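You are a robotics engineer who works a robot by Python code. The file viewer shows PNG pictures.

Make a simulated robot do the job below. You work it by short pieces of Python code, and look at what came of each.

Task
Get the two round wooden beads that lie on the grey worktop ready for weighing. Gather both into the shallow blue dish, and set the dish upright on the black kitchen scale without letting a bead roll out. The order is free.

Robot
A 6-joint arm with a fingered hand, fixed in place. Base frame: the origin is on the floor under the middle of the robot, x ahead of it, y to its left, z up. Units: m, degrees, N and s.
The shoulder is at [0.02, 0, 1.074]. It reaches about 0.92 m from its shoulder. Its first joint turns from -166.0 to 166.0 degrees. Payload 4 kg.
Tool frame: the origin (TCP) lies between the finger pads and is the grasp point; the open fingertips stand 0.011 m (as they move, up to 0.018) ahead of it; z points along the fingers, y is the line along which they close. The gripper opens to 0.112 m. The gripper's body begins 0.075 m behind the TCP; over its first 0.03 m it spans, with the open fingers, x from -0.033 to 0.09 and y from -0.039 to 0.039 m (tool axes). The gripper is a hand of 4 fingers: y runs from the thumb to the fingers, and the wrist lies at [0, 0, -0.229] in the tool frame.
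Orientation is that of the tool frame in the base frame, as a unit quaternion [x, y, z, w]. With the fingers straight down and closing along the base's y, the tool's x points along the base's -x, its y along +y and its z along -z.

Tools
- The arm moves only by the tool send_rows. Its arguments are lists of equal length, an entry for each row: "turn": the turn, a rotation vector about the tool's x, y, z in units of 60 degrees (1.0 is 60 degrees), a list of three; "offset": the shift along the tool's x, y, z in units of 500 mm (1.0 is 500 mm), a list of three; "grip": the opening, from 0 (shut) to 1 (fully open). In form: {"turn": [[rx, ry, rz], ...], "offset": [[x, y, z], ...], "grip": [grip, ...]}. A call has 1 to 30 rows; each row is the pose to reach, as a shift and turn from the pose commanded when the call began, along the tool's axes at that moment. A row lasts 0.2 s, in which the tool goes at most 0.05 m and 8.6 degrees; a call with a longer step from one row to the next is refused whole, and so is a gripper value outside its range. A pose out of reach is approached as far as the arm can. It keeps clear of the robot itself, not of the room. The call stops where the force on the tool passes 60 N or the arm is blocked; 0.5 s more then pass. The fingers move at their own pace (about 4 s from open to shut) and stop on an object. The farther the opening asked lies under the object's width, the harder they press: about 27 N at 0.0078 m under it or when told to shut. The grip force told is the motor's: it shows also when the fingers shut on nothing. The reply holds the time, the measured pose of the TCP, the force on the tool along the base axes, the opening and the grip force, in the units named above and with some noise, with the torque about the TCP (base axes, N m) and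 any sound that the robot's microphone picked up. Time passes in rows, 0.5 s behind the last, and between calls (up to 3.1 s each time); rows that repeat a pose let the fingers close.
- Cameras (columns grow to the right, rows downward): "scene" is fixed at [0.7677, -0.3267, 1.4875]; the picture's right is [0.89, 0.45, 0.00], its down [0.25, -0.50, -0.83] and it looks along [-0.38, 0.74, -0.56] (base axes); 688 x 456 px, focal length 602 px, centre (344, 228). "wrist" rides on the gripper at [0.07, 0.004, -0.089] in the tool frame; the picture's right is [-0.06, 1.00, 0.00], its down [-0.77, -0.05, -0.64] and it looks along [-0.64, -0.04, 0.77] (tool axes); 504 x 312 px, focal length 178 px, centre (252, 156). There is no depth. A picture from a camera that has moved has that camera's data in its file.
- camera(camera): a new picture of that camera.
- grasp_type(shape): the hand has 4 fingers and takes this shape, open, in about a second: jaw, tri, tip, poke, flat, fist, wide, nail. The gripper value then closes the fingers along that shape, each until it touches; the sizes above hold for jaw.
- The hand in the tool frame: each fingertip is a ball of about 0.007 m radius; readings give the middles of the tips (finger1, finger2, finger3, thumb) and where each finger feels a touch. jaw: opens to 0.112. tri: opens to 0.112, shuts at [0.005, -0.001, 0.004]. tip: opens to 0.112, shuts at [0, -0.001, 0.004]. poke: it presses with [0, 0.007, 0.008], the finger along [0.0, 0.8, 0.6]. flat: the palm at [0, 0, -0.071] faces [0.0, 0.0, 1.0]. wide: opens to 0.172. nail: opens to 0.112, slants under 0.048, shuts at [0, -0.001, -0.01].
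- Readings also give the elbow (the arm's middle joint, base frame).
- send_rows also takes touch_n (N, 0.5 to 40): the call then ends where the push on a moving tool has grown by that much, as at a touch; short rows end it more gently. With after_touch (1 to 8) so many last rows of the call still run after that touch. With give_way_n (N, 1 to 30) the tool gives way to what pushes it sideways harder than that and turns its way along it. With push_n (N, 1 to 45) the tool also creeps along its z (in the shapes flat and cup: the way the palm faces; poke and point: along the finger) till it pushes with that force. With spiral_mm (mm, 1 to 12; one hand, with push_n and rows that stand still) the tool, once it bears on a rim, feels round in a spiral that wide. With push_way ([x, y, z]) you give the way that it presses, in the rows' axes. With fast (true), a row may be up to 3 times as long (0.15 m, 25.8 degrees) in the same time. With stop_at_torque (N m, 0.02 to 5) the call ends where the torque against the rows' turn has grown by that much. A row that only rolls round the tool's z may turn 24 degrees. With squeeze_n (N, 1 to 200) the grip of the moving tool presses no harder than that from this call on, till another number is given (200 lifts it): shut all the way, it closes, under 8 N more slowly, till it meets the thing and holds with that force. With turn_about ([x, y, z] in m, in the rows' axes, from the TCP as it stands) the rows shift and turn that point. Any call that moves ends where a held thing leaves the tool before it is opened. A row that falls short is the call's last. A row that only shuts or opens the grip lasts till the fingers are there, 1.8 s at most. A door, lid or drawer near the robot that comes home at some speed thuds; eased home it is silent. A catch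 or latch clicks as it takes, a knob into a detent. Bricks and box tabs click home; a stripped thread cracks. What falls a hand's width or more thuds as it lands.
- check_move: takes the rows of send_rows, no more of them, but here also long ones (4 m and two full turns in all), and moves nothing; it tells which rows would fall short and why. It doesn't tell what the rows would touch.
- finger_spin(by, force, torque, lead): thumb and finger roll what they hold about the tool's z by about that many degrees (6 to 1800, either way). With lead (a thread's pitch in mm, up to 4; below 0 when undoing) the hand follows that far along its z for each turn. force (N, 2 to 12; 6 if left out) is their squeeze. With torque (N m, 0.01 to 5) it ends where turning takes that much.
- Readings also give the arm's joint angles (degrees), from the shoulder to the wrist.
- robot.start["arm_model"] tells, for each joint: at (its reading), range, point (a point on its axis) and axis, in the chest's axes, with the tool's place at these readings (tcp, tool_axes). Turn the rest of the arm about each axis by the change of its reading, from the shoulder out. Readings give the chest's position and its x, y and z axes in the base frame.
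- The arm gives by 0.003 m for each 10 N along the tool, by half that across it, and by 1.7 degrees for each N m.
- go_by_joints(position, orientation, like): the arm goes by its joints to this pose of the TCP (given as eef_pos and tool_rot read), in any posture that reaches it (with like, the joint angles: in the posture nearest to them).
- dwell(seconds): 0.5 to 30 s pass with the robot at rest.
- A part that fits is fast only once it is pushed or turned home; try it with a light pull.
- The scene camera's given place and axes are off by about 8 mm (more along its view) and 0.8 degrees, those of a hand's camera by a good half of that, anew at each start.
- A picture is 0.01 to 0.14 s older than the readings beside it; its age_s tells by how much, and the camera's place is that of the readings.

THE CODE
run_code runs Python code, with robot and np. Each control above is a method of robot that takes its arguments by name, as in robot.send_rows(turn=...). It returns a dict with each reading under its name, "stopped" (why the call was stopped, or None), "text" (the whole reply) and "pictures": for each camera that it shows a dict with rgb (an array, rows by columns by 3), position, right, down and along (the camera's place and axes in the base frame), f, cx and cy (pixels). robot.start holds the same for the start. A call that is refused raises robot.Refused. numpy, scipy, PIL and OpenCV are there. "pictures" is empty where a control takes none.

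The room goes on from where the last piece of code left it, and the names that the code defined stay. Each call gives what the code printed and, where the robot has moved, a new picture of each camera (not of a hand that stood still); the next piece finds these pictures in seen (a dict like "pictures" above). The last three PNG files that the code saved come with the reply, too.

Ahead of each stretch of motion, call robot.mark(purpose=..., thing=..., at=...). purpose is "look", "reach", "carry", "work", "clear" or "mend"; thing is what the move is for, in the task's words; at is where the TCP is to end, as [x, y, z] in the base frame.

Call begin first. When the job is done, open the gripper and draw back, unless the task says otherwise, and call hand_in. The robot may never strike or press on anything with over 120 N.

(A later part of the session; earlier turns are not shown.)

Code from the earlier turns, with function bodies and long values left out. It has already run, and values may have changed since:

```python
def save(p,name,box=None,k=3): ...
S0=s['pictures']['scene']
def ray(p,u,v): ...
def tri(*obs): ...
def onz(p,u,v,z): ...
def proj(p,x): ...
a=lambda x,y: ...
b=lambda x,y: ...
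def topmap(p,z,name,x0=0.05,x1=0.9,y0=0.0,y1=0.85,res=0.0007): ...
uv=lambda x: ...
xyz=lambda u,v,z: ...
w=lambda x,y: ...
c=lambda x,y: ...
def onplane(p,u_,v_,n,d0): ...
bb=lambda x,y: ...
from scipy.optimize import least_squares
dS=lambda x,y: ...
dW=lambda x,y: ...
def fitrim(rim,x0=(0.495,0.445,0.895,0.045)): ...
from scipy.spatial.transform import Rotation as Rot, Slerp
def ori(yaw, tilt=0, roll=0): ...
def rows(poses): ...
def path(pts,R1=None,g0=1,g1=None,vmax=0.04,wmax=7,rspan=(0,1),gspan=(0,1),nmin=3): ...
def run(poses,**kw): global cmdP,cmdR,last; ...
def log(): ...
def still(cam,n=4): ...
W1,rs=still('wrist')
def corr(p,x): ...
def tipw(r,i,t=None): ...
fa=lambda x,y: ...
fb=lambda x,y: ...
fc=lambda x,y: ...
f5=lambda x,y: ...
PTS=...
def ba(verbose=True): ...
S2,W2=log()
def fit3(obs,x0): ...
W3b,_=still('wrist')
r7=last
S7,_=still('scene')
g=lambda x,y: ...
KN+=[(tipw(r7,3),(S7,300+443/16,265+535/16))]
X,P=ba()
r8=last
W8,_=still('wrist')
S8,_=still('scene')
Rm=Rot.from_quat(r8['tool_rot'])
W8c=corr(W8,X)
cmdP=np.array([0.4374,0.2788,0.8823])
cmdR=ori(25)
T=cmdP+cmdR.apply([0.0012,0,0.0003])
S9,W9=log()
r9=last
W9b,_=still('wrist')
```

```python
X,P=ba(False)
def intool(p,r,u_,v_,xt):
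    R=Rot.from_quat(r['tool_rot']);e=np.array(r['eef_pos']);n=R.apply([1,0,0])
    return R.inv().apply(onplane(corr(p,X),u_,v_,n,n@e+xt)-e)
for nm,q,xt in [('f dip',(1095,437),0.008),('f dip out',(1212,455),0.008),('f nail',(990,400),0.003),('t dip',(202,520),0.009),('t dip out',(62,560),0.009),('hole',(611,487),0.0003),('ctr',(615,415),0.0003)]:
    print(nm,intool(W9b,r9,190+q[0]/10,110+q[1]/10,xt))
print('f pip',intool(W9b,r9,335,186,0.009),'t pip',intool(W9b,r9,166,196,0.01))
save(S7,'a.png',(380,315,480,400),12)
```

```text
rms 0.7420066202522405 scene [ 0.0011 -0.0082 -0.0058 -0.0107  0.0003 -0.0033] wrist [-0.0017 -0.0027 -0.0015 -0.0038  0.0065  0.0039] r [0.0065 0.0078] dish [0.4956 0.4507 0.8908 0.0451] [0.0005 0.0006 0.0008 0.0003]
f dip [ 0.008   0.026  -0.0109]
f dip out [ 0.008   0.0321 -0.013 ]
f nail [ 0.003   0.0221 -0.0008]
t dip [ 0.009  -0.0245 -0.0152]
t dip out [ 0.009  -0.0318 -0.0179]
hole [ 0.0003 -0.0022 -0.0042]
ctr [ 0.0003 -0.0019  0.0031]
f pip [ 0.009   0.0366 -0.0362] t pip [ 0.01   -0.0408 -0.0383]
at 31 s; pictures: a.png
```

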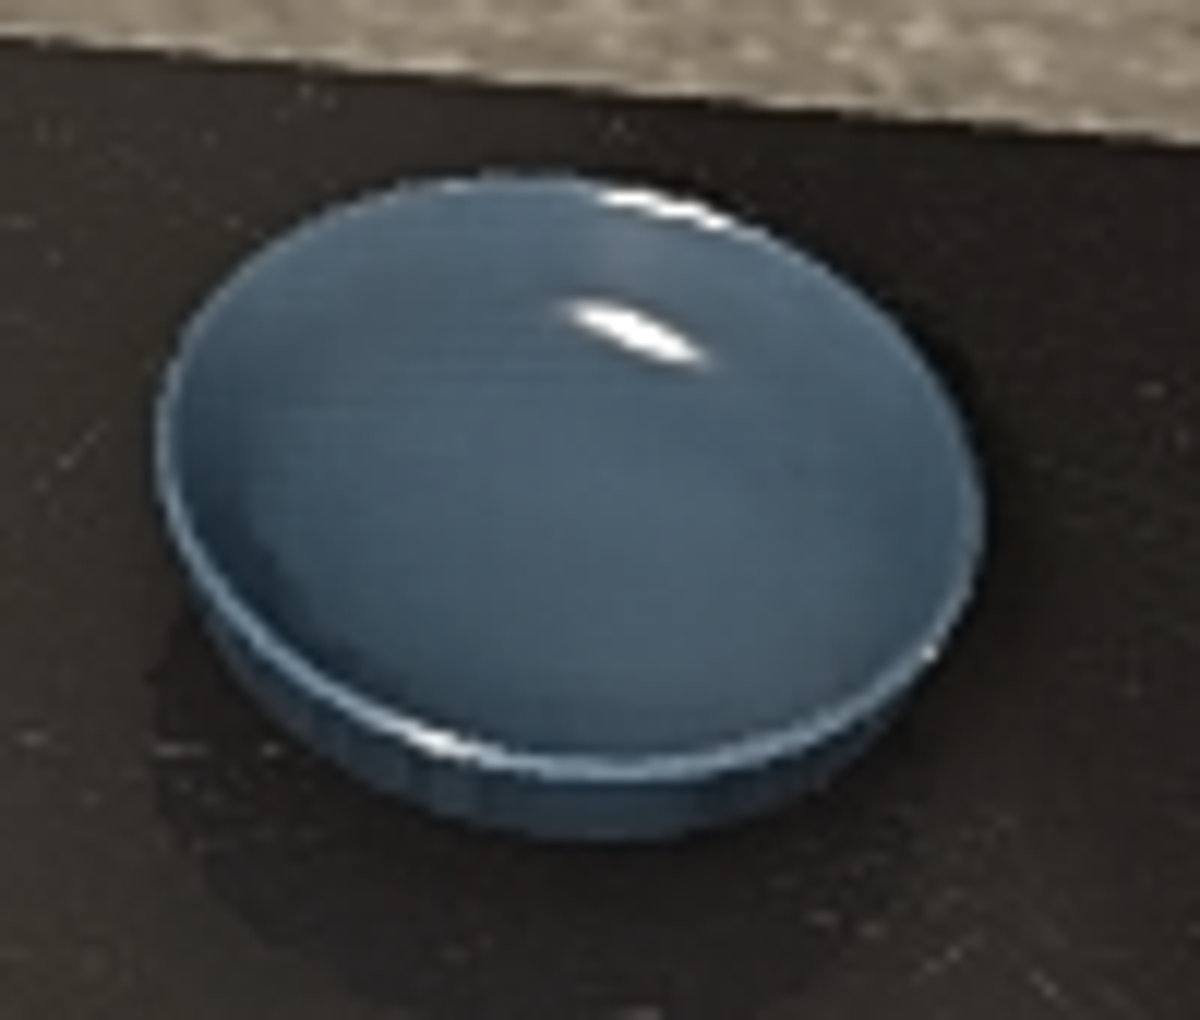

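```python
Sc=corr(S0,X)
obs=[(Sc,380+x/12,315+y/12) for x,y in [(153,445),(200,315),(330,210),(520,170),(720,208),(880,315),(987,510),(940,655),(800,752),(610,782),(420,752),(250,650),(180,550)]]
rr=least_squares(lambda x:[np.linalg.norm(onz(*o,0.910)[:2]-x[:2])-x[2] for o in obs],[0.61,0.22,0.045]);print(rr.x)
DC=np.r_[rr.x[:2],0.904]
fw=np.array([np.cos(np.radians(25)),np.sin(np.radians(25)),0])
T1=DC+0.011*fw
robot.mark(purpose='carry',thing='near wooden bead',at=T1.tolist())
p0=cmdP.copy()
run([(p0+[0,0,z],cmdR,0) for z in (0.003,0.009,0.017)]);
if not last['stopped'] and last['finger_gap']>0.009:
    run(path([p0+[0,0,0.062],T1+[0,0,0.04],T1+[0,0,0.018]],ori(25),g0=0,vmax=0.028));
```

```text
[0.6132 0.2223 0.0454]
t: 31.9
eef_pos: [0.4354, 0.2784, 0.8972]
tool_rot: [-0.218, 0.976, 0.002, 0.0]
wrist_force: [0.1, 0.3, 0.1]
moment: [0.03, -0.02, 0.01]
finger_gap: 0.0154
grip_force: 4.7
shape: tip
fingertips: [[0.0181, 0.0749, -0.0018], [-0.0006, 0.0106, 0.003], [-0.0196, 0.0693, 0.0026], [0.0006, -0.0146, 0.0024]]
touch: [-, [-0.0001, 0.0069, 0.0023], -, [-0.0004, -0.0091, 0.0022]]
joint angles: [-33.7, 41.5, 0.0, 100.7, -0.2, 37.9, -81.4]
elbow: [0.2558, 0.1559, 1.3416]
joints allow a turn about the tool's z of: [250.0, -90.0]
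chest position: [0.0009, 0.0003, 1.0739]
chest axes: [[1.0, 0.0, 0.0], [0.0, 1.0, 0.0], [0.0, 0.0, 1.0]]
cmd [0.4356 0.2792 0.8977]
t: 34.7
eef_pos: [0.6221, 0.2286, 0.9216]
tool_rot: [-0.218, 0.976, 0.002, -0.001]
wrist_force: [0.0, -0.2, -0.1]
moment: [0.02, 0.01, 0.0]
finger_gap: 0.014
grip_force: 5.4
shape: tip
fingertips: [[0.0193, 0.0703, 0.0011], [-0.0005, 0.0126, 0.0039], [-0.0196, 0.0693, 0.0026], [-0.0007, -0.0156, 0.0032]]
touch: [-, [0.0, 0.0069, 0.0042], -, [0.0, -0.0089, 0.0028]]
joint angles: [-20.6, 59.6, 0.0, 54.0, -0.4, 66.4, -94.2]
elbow: [0.352, 0.1234, 1.2357]
joints allow a turn about the tool's z of: [260.0, -70.0]
chest position: [0.0009, 0.0003, 1.0739]
chest axes: [[1.0, 0.0, 0.0], [0.0, 1.0, 0.0], [0.0, 0.0, 1.0]]
cmd [0.6232 0.227  0.922 ]
at 35 s; pictures: scene, wrist
```

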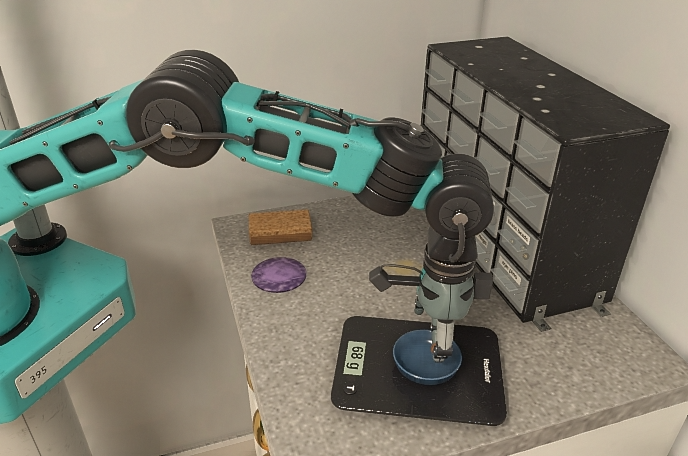

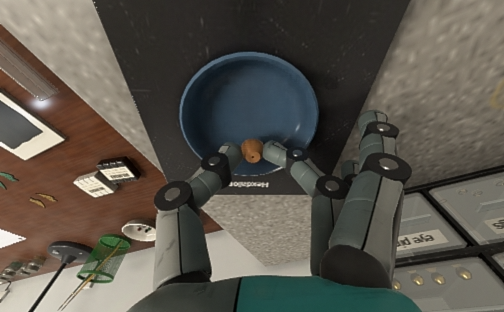

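```python
S10,W10=log();r10=last
T1=T1+cmdR.apply([0,-0.0008,0])
run([(T1+[0,0,z],cmdR,0) for z in (0.014,0.010,0.006,0.004,0.0025,0.001,-0.0005,-0.002,-0.0035,-0.005)],touch_n=1.2);
```

```text
t: 37.0
eef_pos: [0.6243, 0.225, 0.9053]
tool_rot: [-0.218, 0.976, 0.002, 0.0]
wrist_force: [-1.0, -0.4, 0.5]
moment: [-0.03, 0.04, 0.01]
finger_gap: 0.014
grip_force: 4.7
shape: tip
fingertips: [[0.0193, 0.0703, 0.0011], [-0.0005, 0.0126, 0.0039], [-0.0196, 0.0693, 0.0026], [-0.0007, -0.0156, 0.0032]]
touch: [-, [-0.0002, 0.0074, 0.0046], -, [-0.0002, -0.0089, 0.0049]]
joint angles: [-20.4, 60.9, 0.0, 54.8, -0.3, 64.3, -94.5]
elbow: [0.353, 0.1257, 1.2275]
joints allow a turn about the tool's z of: [260.0, -70.0]
chest position: [0.0009, 0.0003, 1.0739]
chest axes: [[1.0, 0.0, 0.0], [0.0, 1.0, 0.0], [0.0, 0.0, 1.0]]
stopped in row 9: the force on the tool changed by as much as was asked; the commanded pose now lies on the row's line, as far along as the tool got
cmd [0.6243 0.225  0.9053]
at 37 s; pictures: scene, wrist
```

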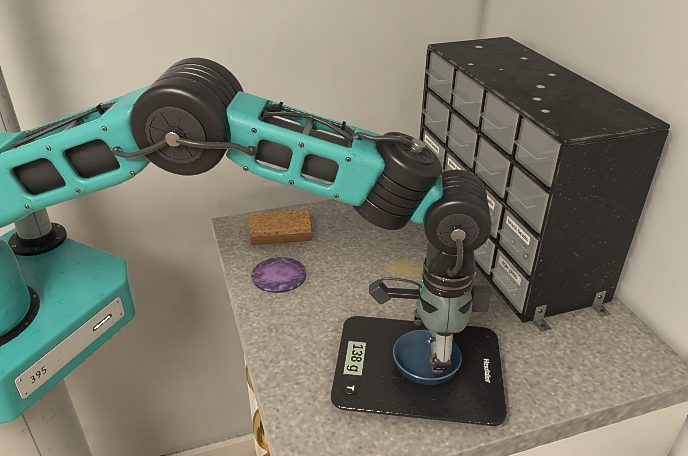

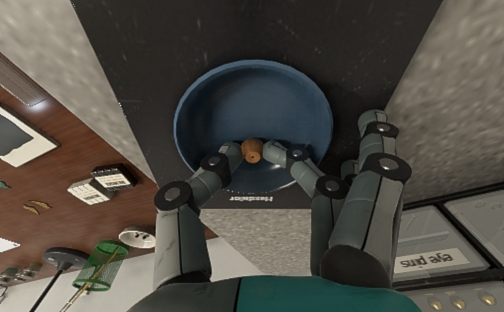

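```python
S11,W11=log();r11=last
ZT=0.8705
for p,q in [(W3b,(420+640/12,130+495/12)),(W3b,(420+830/12,130+300/12)),(W2,(400+750/12,160+610/12)),(W2,(400+1070/12,160+360/12)),(W1,(1240/3,548/3)),(W1,(1500/3,200/3)),(S0,a(860,143)[1:]),(S0,a(48,274)[1:])]:
    print('edge',uv(onz(corr(p,X),*q,ZT)))
for o in PTS['bead2']:print('bead2',uv(onz(corr(o[0],X),*o[1:],0.8776)))
print('cab',uv(onz(corr(W3b,X),420+478/12,130+416/12,ZT)),uv(onz(corr(W3b,X),420+0/12,130+465/12,ZT)))
# box on the back of the hand
R7=Rot.from_quat(r7['tool_rot']);e=np.array(r7['eef_pos']);n=R7.apply([0,1,0])
for q in [(366,239),(367,216)]:
  for yy in(-0.015,0.015):print('box',R7.inv().apply(onplane(corr(S7,X),*q,n,n@e+yy)-e))
cmdP=np.r_[T1[:2],0.9053];cmdR=ori(25)
R2=ori(45,34);B2=onz(corr(S0,X),*PTS['bead2'][0][1:],0.8776)
print(robot.check_move(**rows([(B2+[0,0,0.004],R2,.3)]))['text'])
save(S7,'a.png',(250,170,390,320),8)
```

```text
edge [0.7843 0.193  0.8705]
edge [0.7548 0.1932 0.8705]
edge [0.7818 0.1917 0.8705]
edge [0.7463 0.1926 0.8705]
edge [0.7797 0.1956 0.8705]
edge [0.624  0.1917 0.8705]
edge [0.7785 0.1902 0.8705]
edge [0.3672 0.1944 0.8705]
bead2 [0.7415 0.1404 0.8776]
bead2 [0.7414 0.1413 0.8776]
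bead2 [0.7412 0.1411 0.8776]
bead2 [0.7407 0.1387 0.8776]
cab [0.7681 0.1663 0.8705] [0.769  0.1168 0.8705]
box [-0.0546 -0.015  -0.095 ]
box [-0.0551  0.015  -0.0733]
box [-0.055  -0.015  -0.1332]
box [-0.0555  0.015  -0.1132]
every row is in reach
fingertips at the last pose, as now bent (base frame): [[0.365, 0.662, 0.869], [0.418, 0.633, 0.877], [0.388, 0.684, 0.889], [0.437, 0.614, 0.878]]
at 37 s; pictures: scene, wrist, a.png
```

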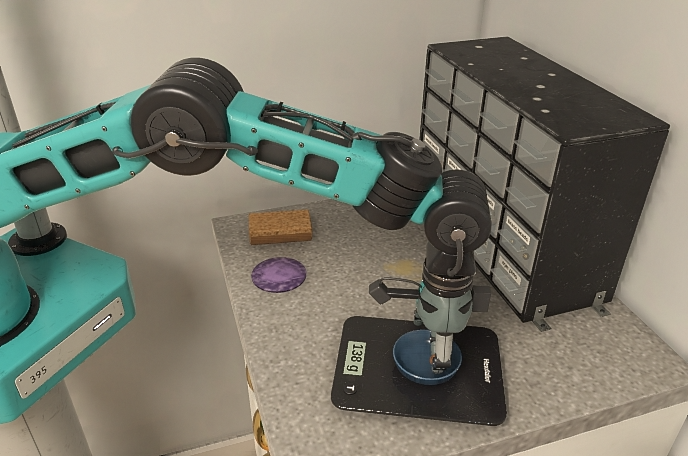

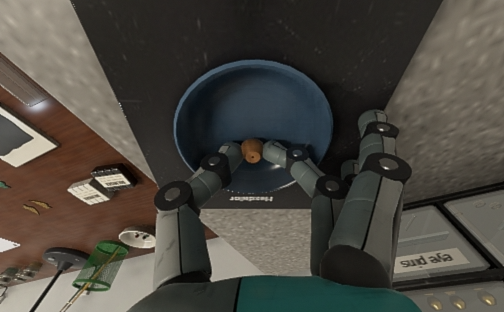

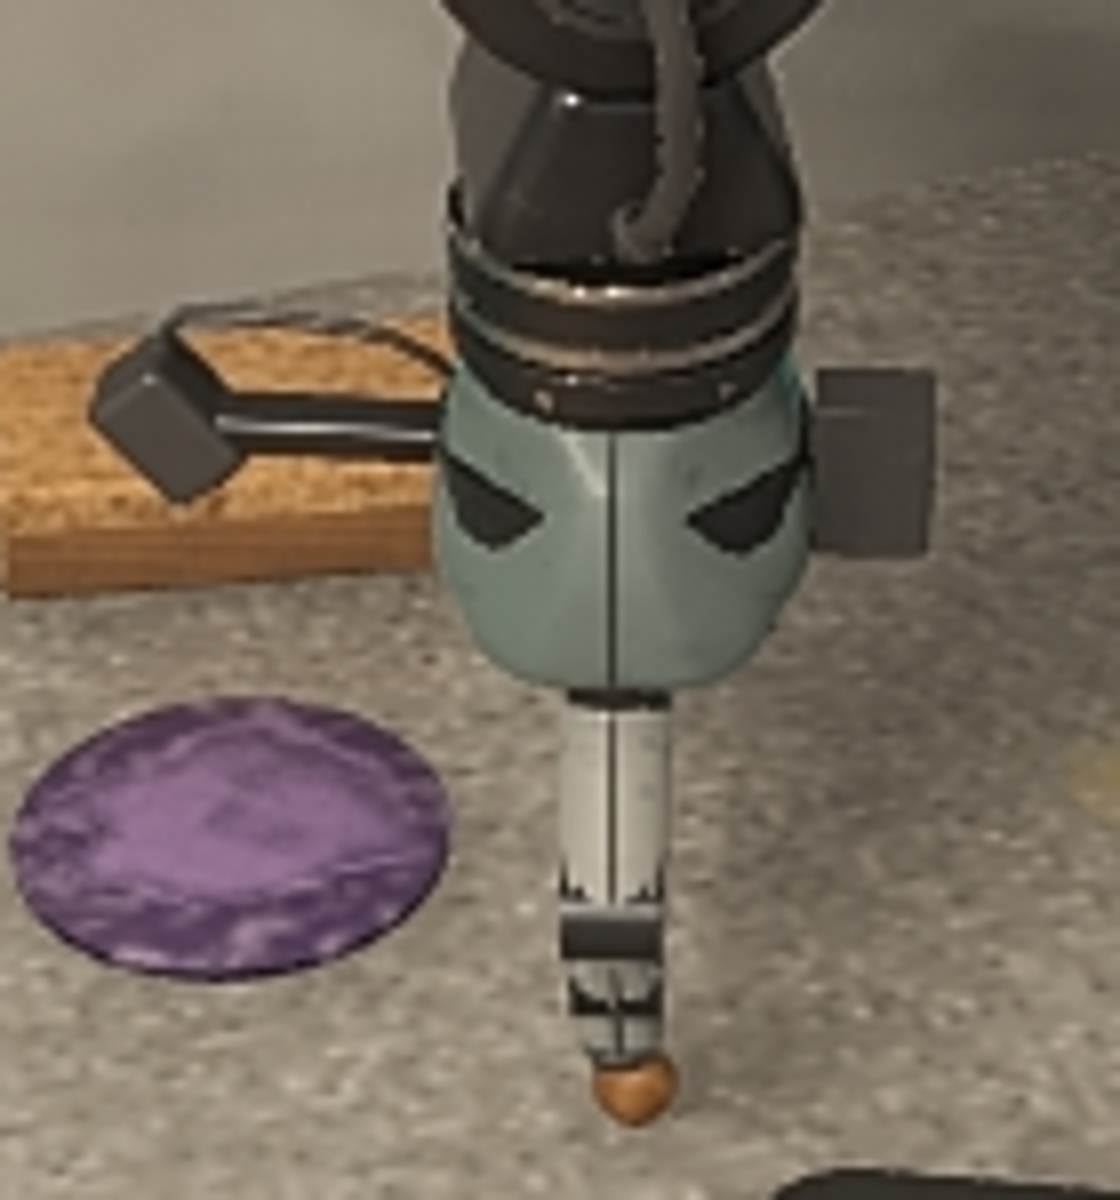

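```python
p0=cmdP.copy()
robot.mark(purpose='clear',thing='near wooden bead',at=(p0+[0,0,0.026]).tolist())
run([(p0,cmdR,0.17),(p0,cmdR,0.215)]+[(p0+[0,0,z],cmdR,0.215) for z in (0.002,0.007,0.015,0.026)]);
if not last['stopped']:
    R2=ori(45,32);zt=R2.apply([0,0,1]);B2=xyz(0.7413,0.1410,0.8776)
    G2=B2-R2.apply([0,-0.001,0.0036])
    robot.mark(purpose='reach',thing='far wooden bead',at=G2.tolist())
    run(path([p0+[-0.005,0.01,0.065],xyz(0.665,0.135,0.985),G2-0.035*zt],R2,g0=0.215,g1=0.28,gspan=(0.1,0.2),rspan=(0.05,0.75),vmax=0.04));
```

```text
t: 39.5
eef_pos: [0.6241, 0.2243, 0.9282]
tool_rot: [-0.218, 0.976, 0.002, -0.001]
wrist_force: [0.4, 0.0, 0.4]
moment: [0.0, 0.03, -0.01]
finger_gap: 0.0245
grip_force: 0.0
shape: tip
fingertips: [[0.0185, 0.0854, -0.0105], [0.0009, 0.0182, 0.0035], [-0.0195, 0.0852, -0.0087], [0.0, -0.02, 0.0031]]
joint angles: [-20.3, 59.2, 0.0, 53.8, -0.4, 67.1, -94.5]
elbow: [0.3518, 0.1217, 1.2403]
joints allow a turn about the tool's z of: [260.0, -70.0]
chest position: [0.0009, 0.0003, 1.0739]
chest axes: [[1.0, 0.0, 0.0], [0.0, 1.0, 0.0], [0.0, 0.0, 1.0]]
cmd [0.6235 0.2262 0.9313]
t: 43.5
eef_pos: [0.4089, 0.6092, 0.9074]
tool_rot: [-0.369, 0.888, 0.105, 0.253]
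wrist_force: [-0.4, -0.7, 0.3]
moment: [0.05, 0.0, -0.02]
finger_gap: 0.0321
grip_force: 0.0
shape: tip
fingertips: [[0.0185, 0.0854, -0.0105], [0.0006, 0.0232, 0.0042], [-0.0189, 0.086, -0.0093], [-0.0001, -0.0231, 0.0027]]
joint angles: [-61.0, 56.8, 0.0, 70.7, 8.8, 21.5, -79.7]
elbow: [0.1888, 0.3039, 1.2547]
joints allow a turn about the tool's z of: [250.0, -90.0]
chest position: [0.0009, 0.0003, 1.0739]
chest axes: [[1.0, 0.0, 0.0], [0.0, 1.0, 0.0], [0.0, 0.0, 1.0]]
cmd [0.4093 0.6101 0.9103]
at 44 s; pictures: scene, wrist
```

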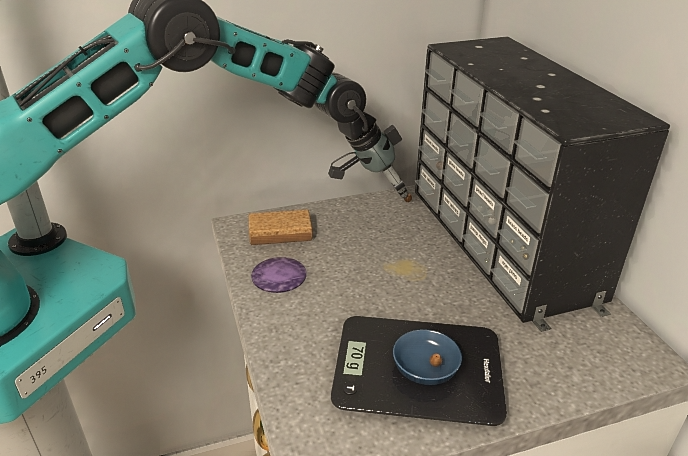

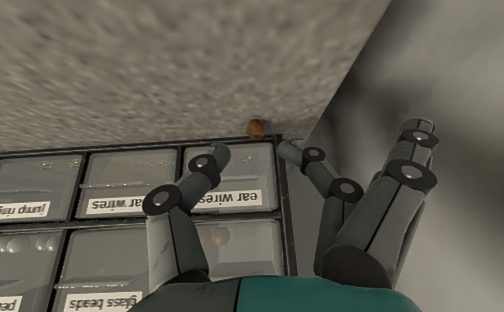

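```python
S12,W12=log();r12=last
W12,_=still('wrist');S12,_=still('scene')
Wb=dict(W12);Wb['rgb']=np.clip(W12['rgb']*1.6,0,255)
save(Wb,'a.png',(190,100,330,180),10)
save(S12,'b.png',(370,160,430,220),16)
print((proj(corr(W12,X),B2)-[190,100])*10,(proj(corr(S12,X),tipw(r12,3))-[370,160])*16)
```

```text
[604.4844 285.6948] [538.0551 528.5112]
at 44 s; pictures: a.png, b.png
```

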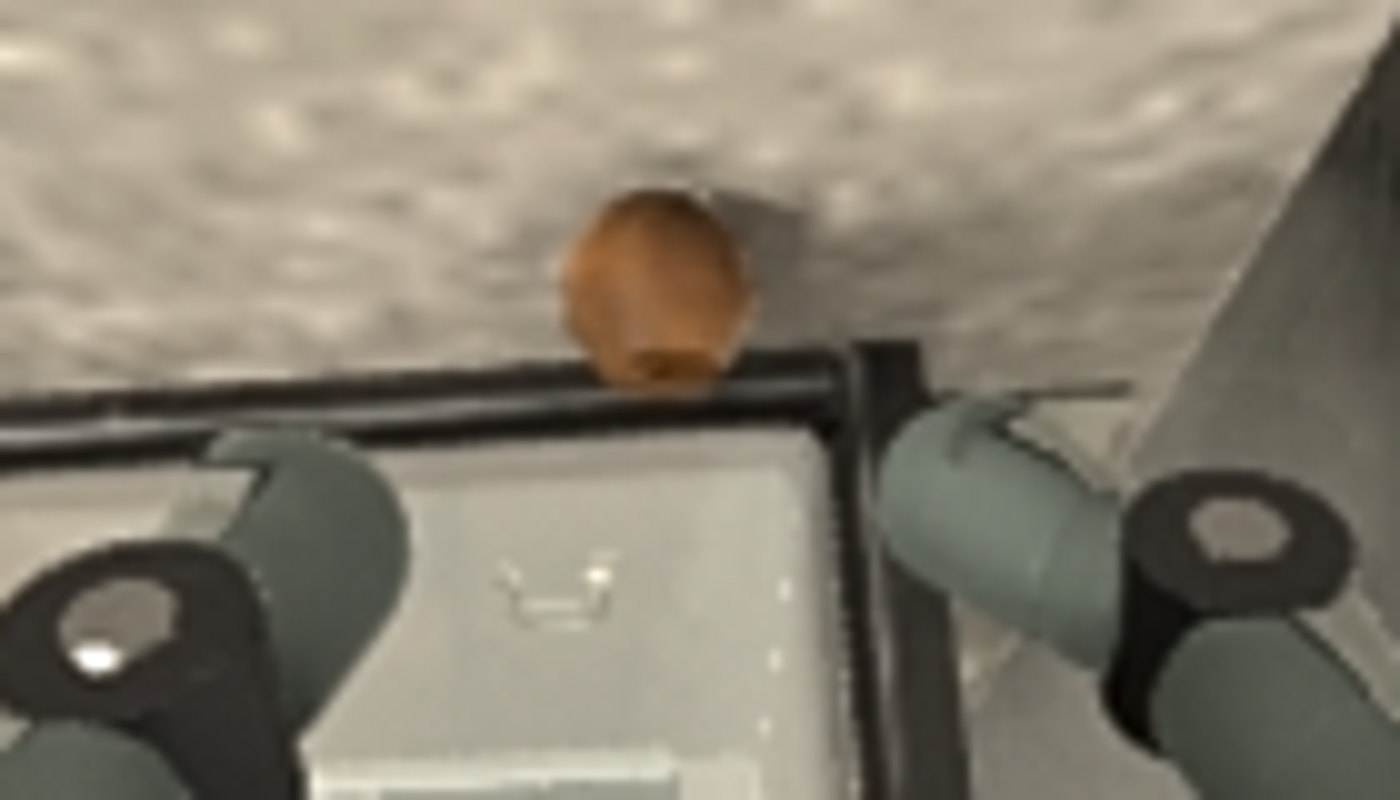

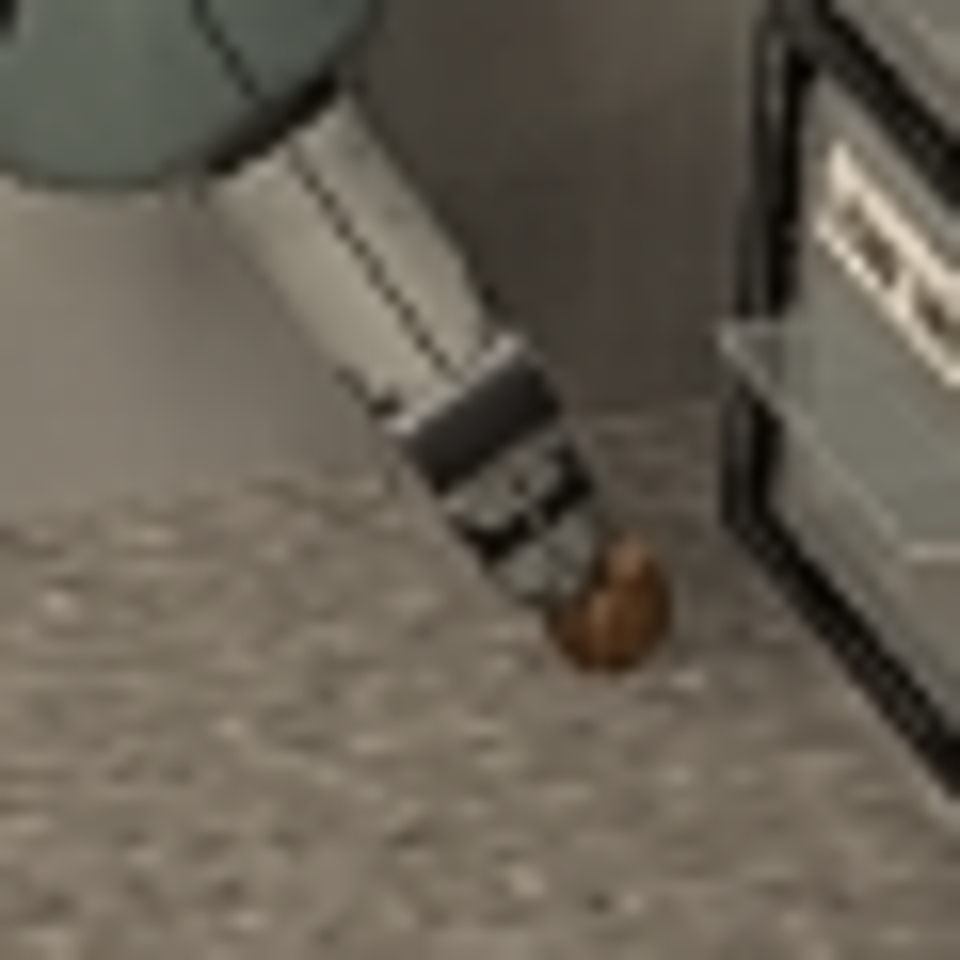

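```python
PTS['bead2'].append((W12,190+658/10,100+293/10));PTS['cabL'].append((W12,190+918/10,100+342/10))
KN+=[(tipw(r12,3),(S12,370+548/16,160+540/16))]
X,P=ba(False)
for n in('bead','bead2','cabL'):print(n,P[n],uv(P[n]),[np.round(proj(corr(p,X),P[n])-[u_,v_],1).tolist() for p,u_,v_ in PTS[n]])
Rm=Rot.from_quat(r12['tool_rot']);e=np.array(r12['eef_pos'])
b2,er=tri(*[(corr(o[0],X),*o[1:]) for o in (PTS['bead2'][0],PTS['bead2'][-1])]);print(b2,uv(b2),er)
print('in tool',Rm.inv().apply(b2-e),Rm.inv().apply(P['bead2']-e))
print('depth by size',0.0158*178.1/18.8,(b2-corr(W12,X)['position'])@corr(W12,X)['along'])
print(uv(e),uv(cmdP))
```

```text
rms 0.7695879915202436 scene [-0.0006 -0.0033 -0.005  -0.0055  0.002  -0.0033] wrist [-0.0021 -0.0026 -0.0021 -0.0026  0.0088  0.0078] r [0.0063 0.0079] dish [0.4953 0.4506 0.8911 0.0451] [0.0005 0.0006 0.0008 0.0003]
bead [0.436  0.2783 0.8776] [ 0.5051 -0.1115  0.8776] [[0.2, 0.1], [-0.1, 0.5], [-0.8, -0.2], [0.7, 0.0]]
bead2 [0.424  0.6295 0.8762] [0.745  0.1453 0.8762] [[0.4, -0.3], [-0.2, -0.0], [-0.4, 0.5], [2.0, -0.1], [-0.1, -0.4]]
cabL [0.4247 0.6664 0.8696] [0.7716 0.1709 0.8696] [[0.2, -0.5], [0.2, 0.3], [-0.2, -0.7]]
[0.4235 0.6289 0.8763] [0.7441 0.1452 0.8763] [0.0006, 0.0006]
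in tool [-0.0042  0.0035  0.0392] [-0.0048  0.0037  0.0398]
depth by size 0.14967978723404257 0.1500448345774196
[0.7199 0.1416 0.9074] [0.7208 0.142  0.9103]
at 44 s; pictures: none, as the robot has not moved
```

```python
B2=xyz(0.7444,0.1452,0.8763);G2=B2-R2.apply([0.0002,-0.0006,0.0035])
robot.mark(purpose='reach',thing='far wooden bead',at=G2.tolist())
T=G2+[0.0002,0.0005,0.0055]
run(path([T-0.015*zt,T],g0=0.28,vmax=0.011));
er=G2-np.array(last['eef_pos']);print('rest',uv(er))
if not last['stopped']:
    T2=T+np.r_[0.6*er[:2],0]
    run([(T2-[0,0,0.0012*i],cmdR,0.28) for i in range(1,9)],touch_n=1.2);
```

```text
t: 45.0
eef_pos: [0.4233, 0.6277, 0.8836]
tool_rot: [-0.37, 0.888, 0.105, 0.252]
wrist_force: [-0.4, -0.3, -1.4]
moment: [0.0, 0.01, 0.0]
finger_gap: 0.0321
grip_force: 0.1
shape: tip
fingertips: [[0.0185, 0.0854, -0.0105], [0.0006, 0.0232, 0.0042], [-0.0189, 0.086, -0.0093], [-0.0001, -0.0231, 0.0027]]
joint angles: [-60.7, 62.3, 0.0, 62.8, 8.8, 23.8, -80.3]
elbow: [0.1966, 0.3129, 1.2245]
joints allow a turn about the tool's z of: [250.0, -90.0]
chest position: [0.0009, 0.0003, 1.0739]
chest axes: [[1.0, 0.0, 0.0], [0.0, 1.0, 0.0], [0.0, 0.0, 1.0]]
cmd [0.4223 0.6288 0.8849]
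rest [-0.0005  0.0013 -0.0042]
t: 46.2
eef_pos: [0.4209, 0.6291, 0.8818]
tool_rot: [-0.37, 0.888, 0.106, 0.253]
wrist_force: [-0.6, 0.9, 0.5]
moment: [-0.03, -0.03, -0.04]
finger_gap: 0.0325
grip_force: 0.1
shape: tip
fingertips: [[0.0185, 0.0854, -0.0105], [0.0006, 0.0232, 0.0042], [-0.0189, 0.086, -0.0093], [0.0, -0.0243, 0.0033]]
touch: [-, -, -, [0.0049, -0.0268, 0.0119]]
joint angles: [-60.9, 62.5, 0.0, 62.8, 9.0, 23.6, -80.2]
elbow: [0.1954, 0.3185, 1.2196]
joints allow a turn about the tool's z of: [250.0, -90.0]
chest position: [0.0009, 0.0003, 1.0739]
chest axes: [[1.0, 0.0, 0.0], [0.0, 1.0, 0.0], [0.0, 0.0, 1.0]]
stopped in row 4: the force on the tool changed by as much as was asked; the commanded pose now lies on the row's line, as far along as the tool got
cmd [0.4209 0.6291 0.8818]
at 46 s; pictures: scene, wrist
```

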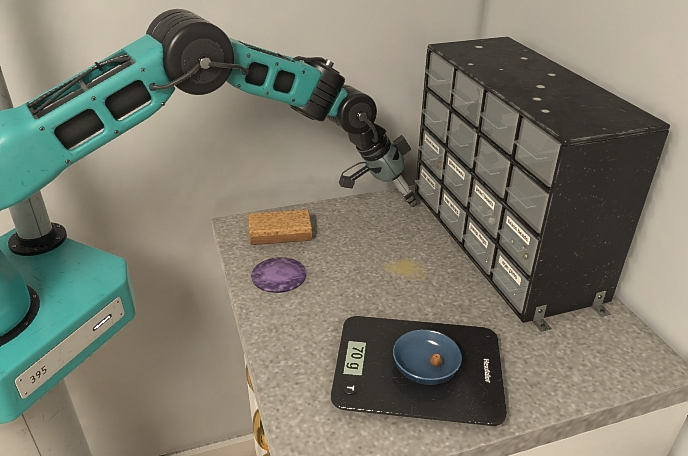

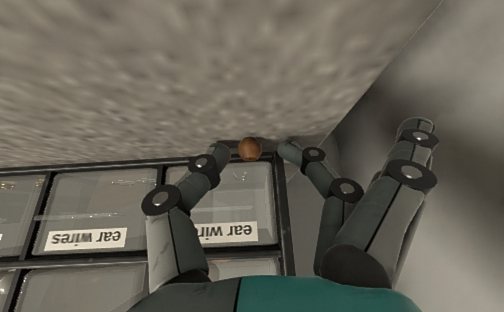

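```python
S13,W13=log();r13=last
W13,_=still('wrist');S13,_=still('scene')
Wb=dict(W13);Wb['rgb']=np.clip(W13['rgb']*1.6,0,255)
save(Wb,'a.png',(190,110,330,190),10)
save(S13,'b.png',(380,170,440,230),16)
print((proj(corr(W13,X),B2)-[190,110])*10,(proj(corr(S13,X),tipw(r13,3))-[380,170])*16)
print('touch at',tipw(r13,0,[0.0049,-0.0268,0.0119]),'tips',uv(tipw(r13,1)),uv(tipw(r13,3)))
Rm=Rot.from_quat(r13['tool_rot']);e=np.array(r13['eef_pos']);print(Rm.inv().apply(B2-e))
```

```text
[615.6967 379.4632] [524.4834 514.7176]
touch at [0.4414 0.6117 0.8691] tips [0.7441 0.1704 0.8779] [0.7443 0.1229 0.879 ]
[ 0.0013 -0.002   0.0057]
at 46 s; pictures: a.png, b.png
```

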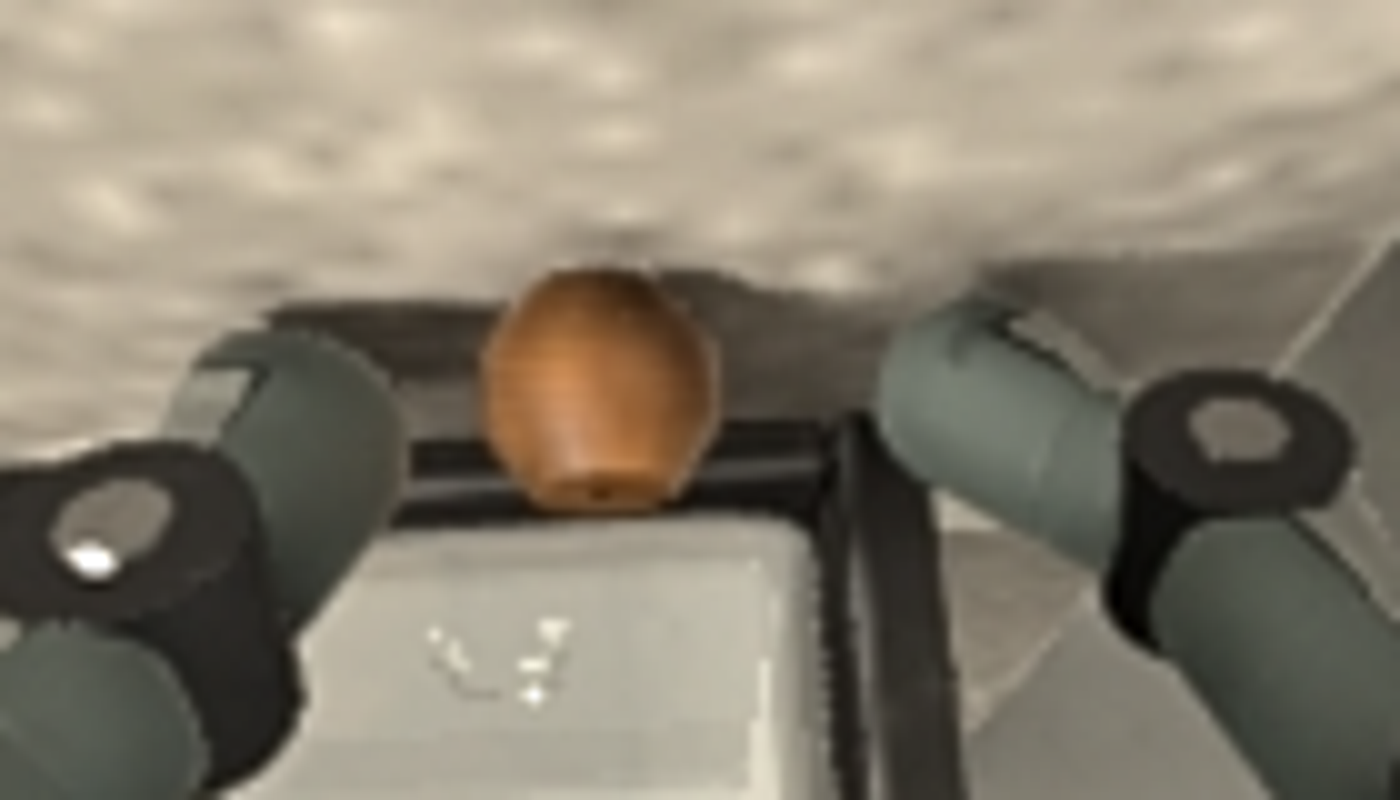

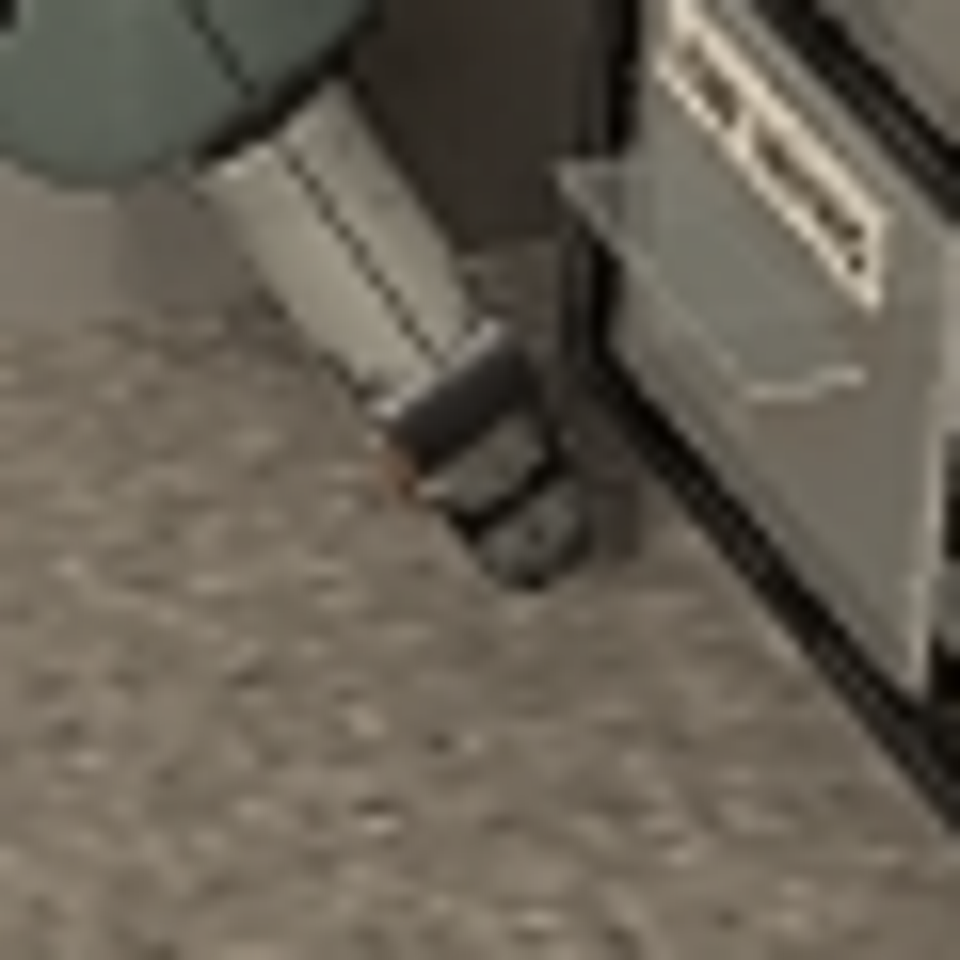

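```python
cmdP=np.r_[T2[:2],0.8818];cmdR=R2
T=cmdP+xyz(0,-0.0012,-0.0008)
run([(T,cmdR,0.0)],squeeze_n=5);
```

```text
t: 46.9
eef_pos: [0.4225, 0.6283, 0.8823]
tool_rot: [-0.369, 0.888, 0.105, 0.254]
wrist_force: [-0.2, 0.0, 3.1]
moment: [-0.03, -0.06, 0.0]
finger_gap: 0.0241
grip_force: 0.0
shape: tip
fingertips: [[0.0185, 0.0854, -0.0105], [-0.0001, 0.0173, 0.0035], [-0.0189, 0.086, -0.0093], [-0.0006, -0.0195, 0.0031]]
touch: [-, -, -, [0.005, -0.0222, 0.0121]]
joint angles: [-60.8, 62.5, 0.0, 62.9, 9.0, 23.5, -80.3]
elbow: [0.1974, 0.3158, 1.2159]
joints allow a turn about the tool's z of: [250.0, -90.0]
chest position: [0.0009, 0.0003, 1.0739]
chest axes: [[1.0, 0.0, 0.0], [0.0, 1.0, 0.0001], [0.0, -0.0001, 1.0]]
cmd [0.4224 0.6283 0.881 ]
at 47 s; pictures: scene, wrist
```

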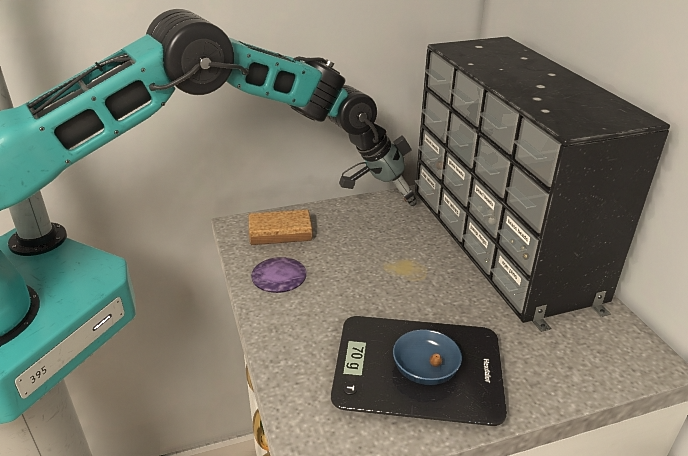

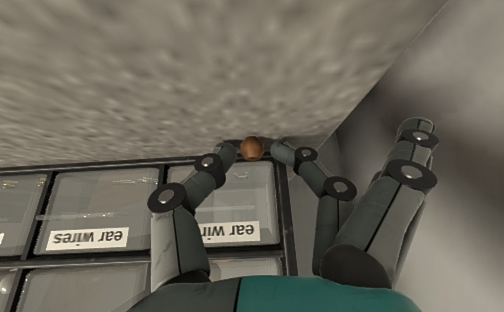

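```python
run([(cmdP,cmdR,0.0)],squeeze_n=5);r14=last
W14,_=still('wrist');Wb=dict(W14);Wb['rgb']=np.clip(W14['rgb']*1.6,0,255)
save(Wb,'a.png',(190,110,330,190),10)
```

```text
t: 48.0
eef_pos: [0.4227, 0.6288, 0.8823]
tool_rot: [-0.369, 0.888, 0.105, 0.254]
wrist_force: [0.6, -2.2, 4.7]
mean force: [0.58, -0.84, 4.14]
moment: [-0.04, -0.1, -0.01]
finger_gap: 0.0131
grip_force: 5.0
shape: tip
fingertips: [[0.0189, 0.0806, -0.0066], [-0.0001, 0.0118, 0.0041], [-0.0192, 0.0806, -0.0058], [0.0, -0.0157, 0.0025]]
touch: [-, [0.0004, 0.0073, 0.0031], -, [0.0021, -0.0132, 0.008]]
joint angles: [-60.8, 62.6, 0.0, 62.7, 9.0, 23.6, -80.3]
elbow: [0.1957, 0.3155, 1.2228]
joints allow a turn about the tool's z of: [250.0, -90.0]
chest position: [0.0009, 0.0002, 1.0739]
chest axes: [[1.0, 0.0, 0.0], [0.0, 1.0, 0.0001], [0.0, -0.0001, 1.0]]
cmd [0.4224 0.6283 0.881 ]
at 48 s; pictures: scene, wrist, a.png
```

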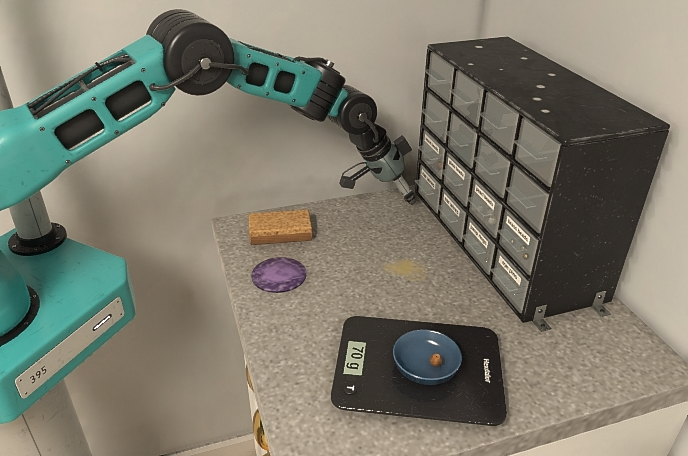

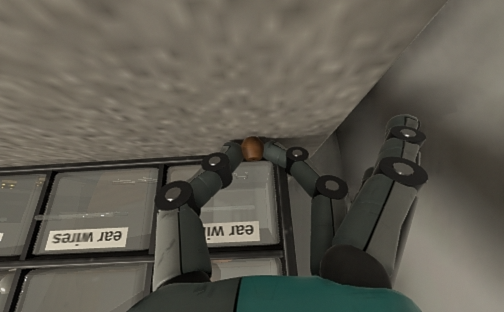

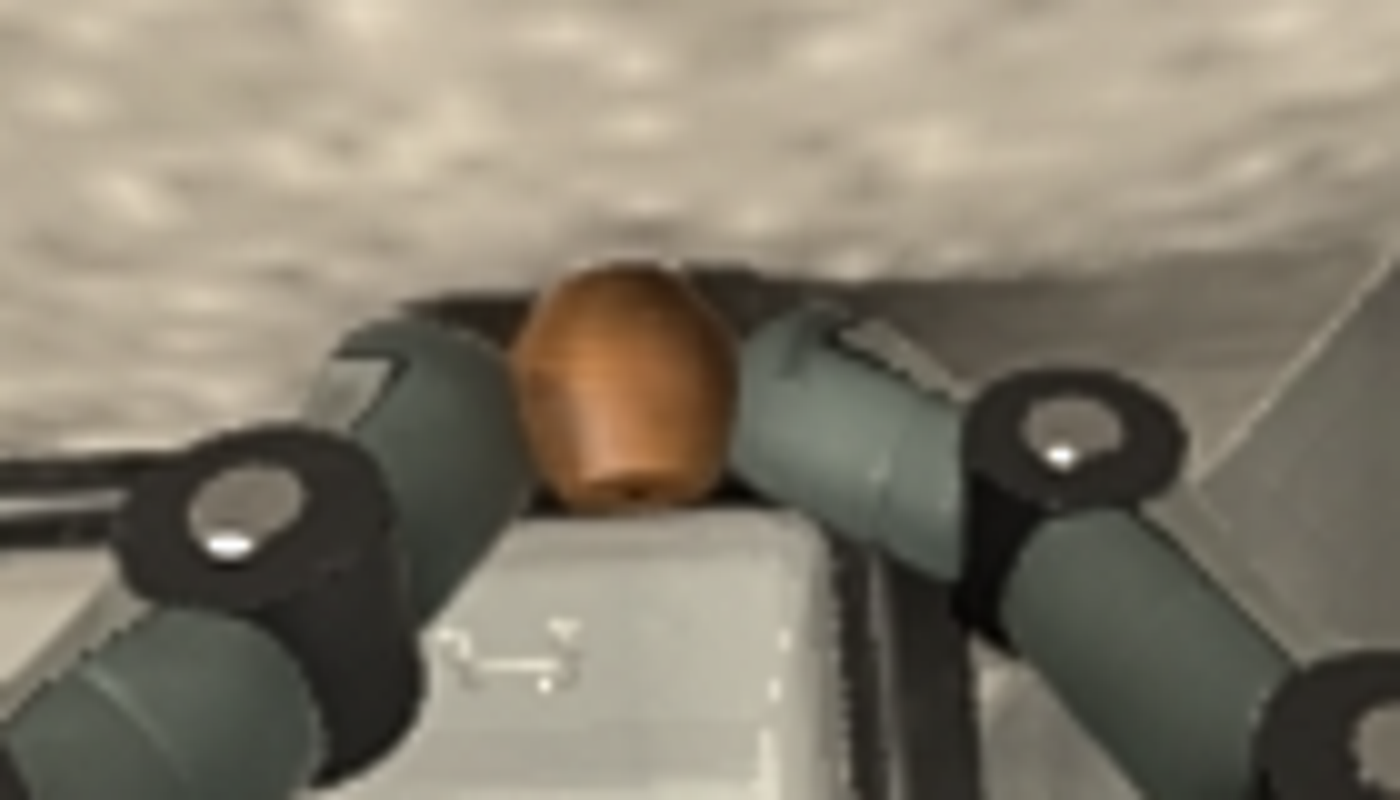

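```python
T3=np.r_[DC[:2],0.906]-0.013*fw
robot.mark(purpose='carry',thing='far wooden bead',at=T3.tolist())
p0=cmdP.copy()
run([(p0+xyz(-u_,-v_,z),cmdR,0) for u_,v_,z in ((0,0,0.003),(0.002,0,0.009),(0.007,0.003,0.017))]);r15=last
W15,_=still('wrist');Wb=dict(W15);Wb['rgb']=np.clip(W15['rgb']*1.6,0,255)
save(Wb,'a.png',(190,110,330,190),10)
save(S13,'b.png',(380,315,480,400),12)
```

```text
t: 49.0
eef_pos: [0.4187, 0.6217, 0.8965]
tool_rot: [-0.37, 0.888, 0.106, 0.253]
wrist_force: [0.2, 0.4, -0.5]
moment: [0.01, 0.01, -0.05]
finger_gap: 0.0102
grip_force: 2.8
shape: tip
fingertips: [[0.0189, 0.0771, -0.0024], [0.0003, 0.0121, 0.0052], [-0.0191, 0.0751, -0.0018], [0.0003, -0.014, 0.0028]]
touch: [-, [0.0, 0.0087, 0.0036], -, [0.0004, -0.0078, 0.0035]]
joint angles: [-60.7, 59.9, 0.0, 65.7, 8.8, 23.3, -80.3]
elbow: [0.1956, 0.3089, 1.2369]
joints allow a turn about the tool's z of: [250.0, -90.0]
chest position: [0.0009, 0.0003, 1.0739]
chest axes: [[1.0, 0.0, 0.0], [0.0, 1.0, 0.0], [0.0, 0.0, 1.0]]
cmd [0.4196 0.6212 0.898 ]
at 49 s; pictures: scene, wrist, a.png, b.png
```

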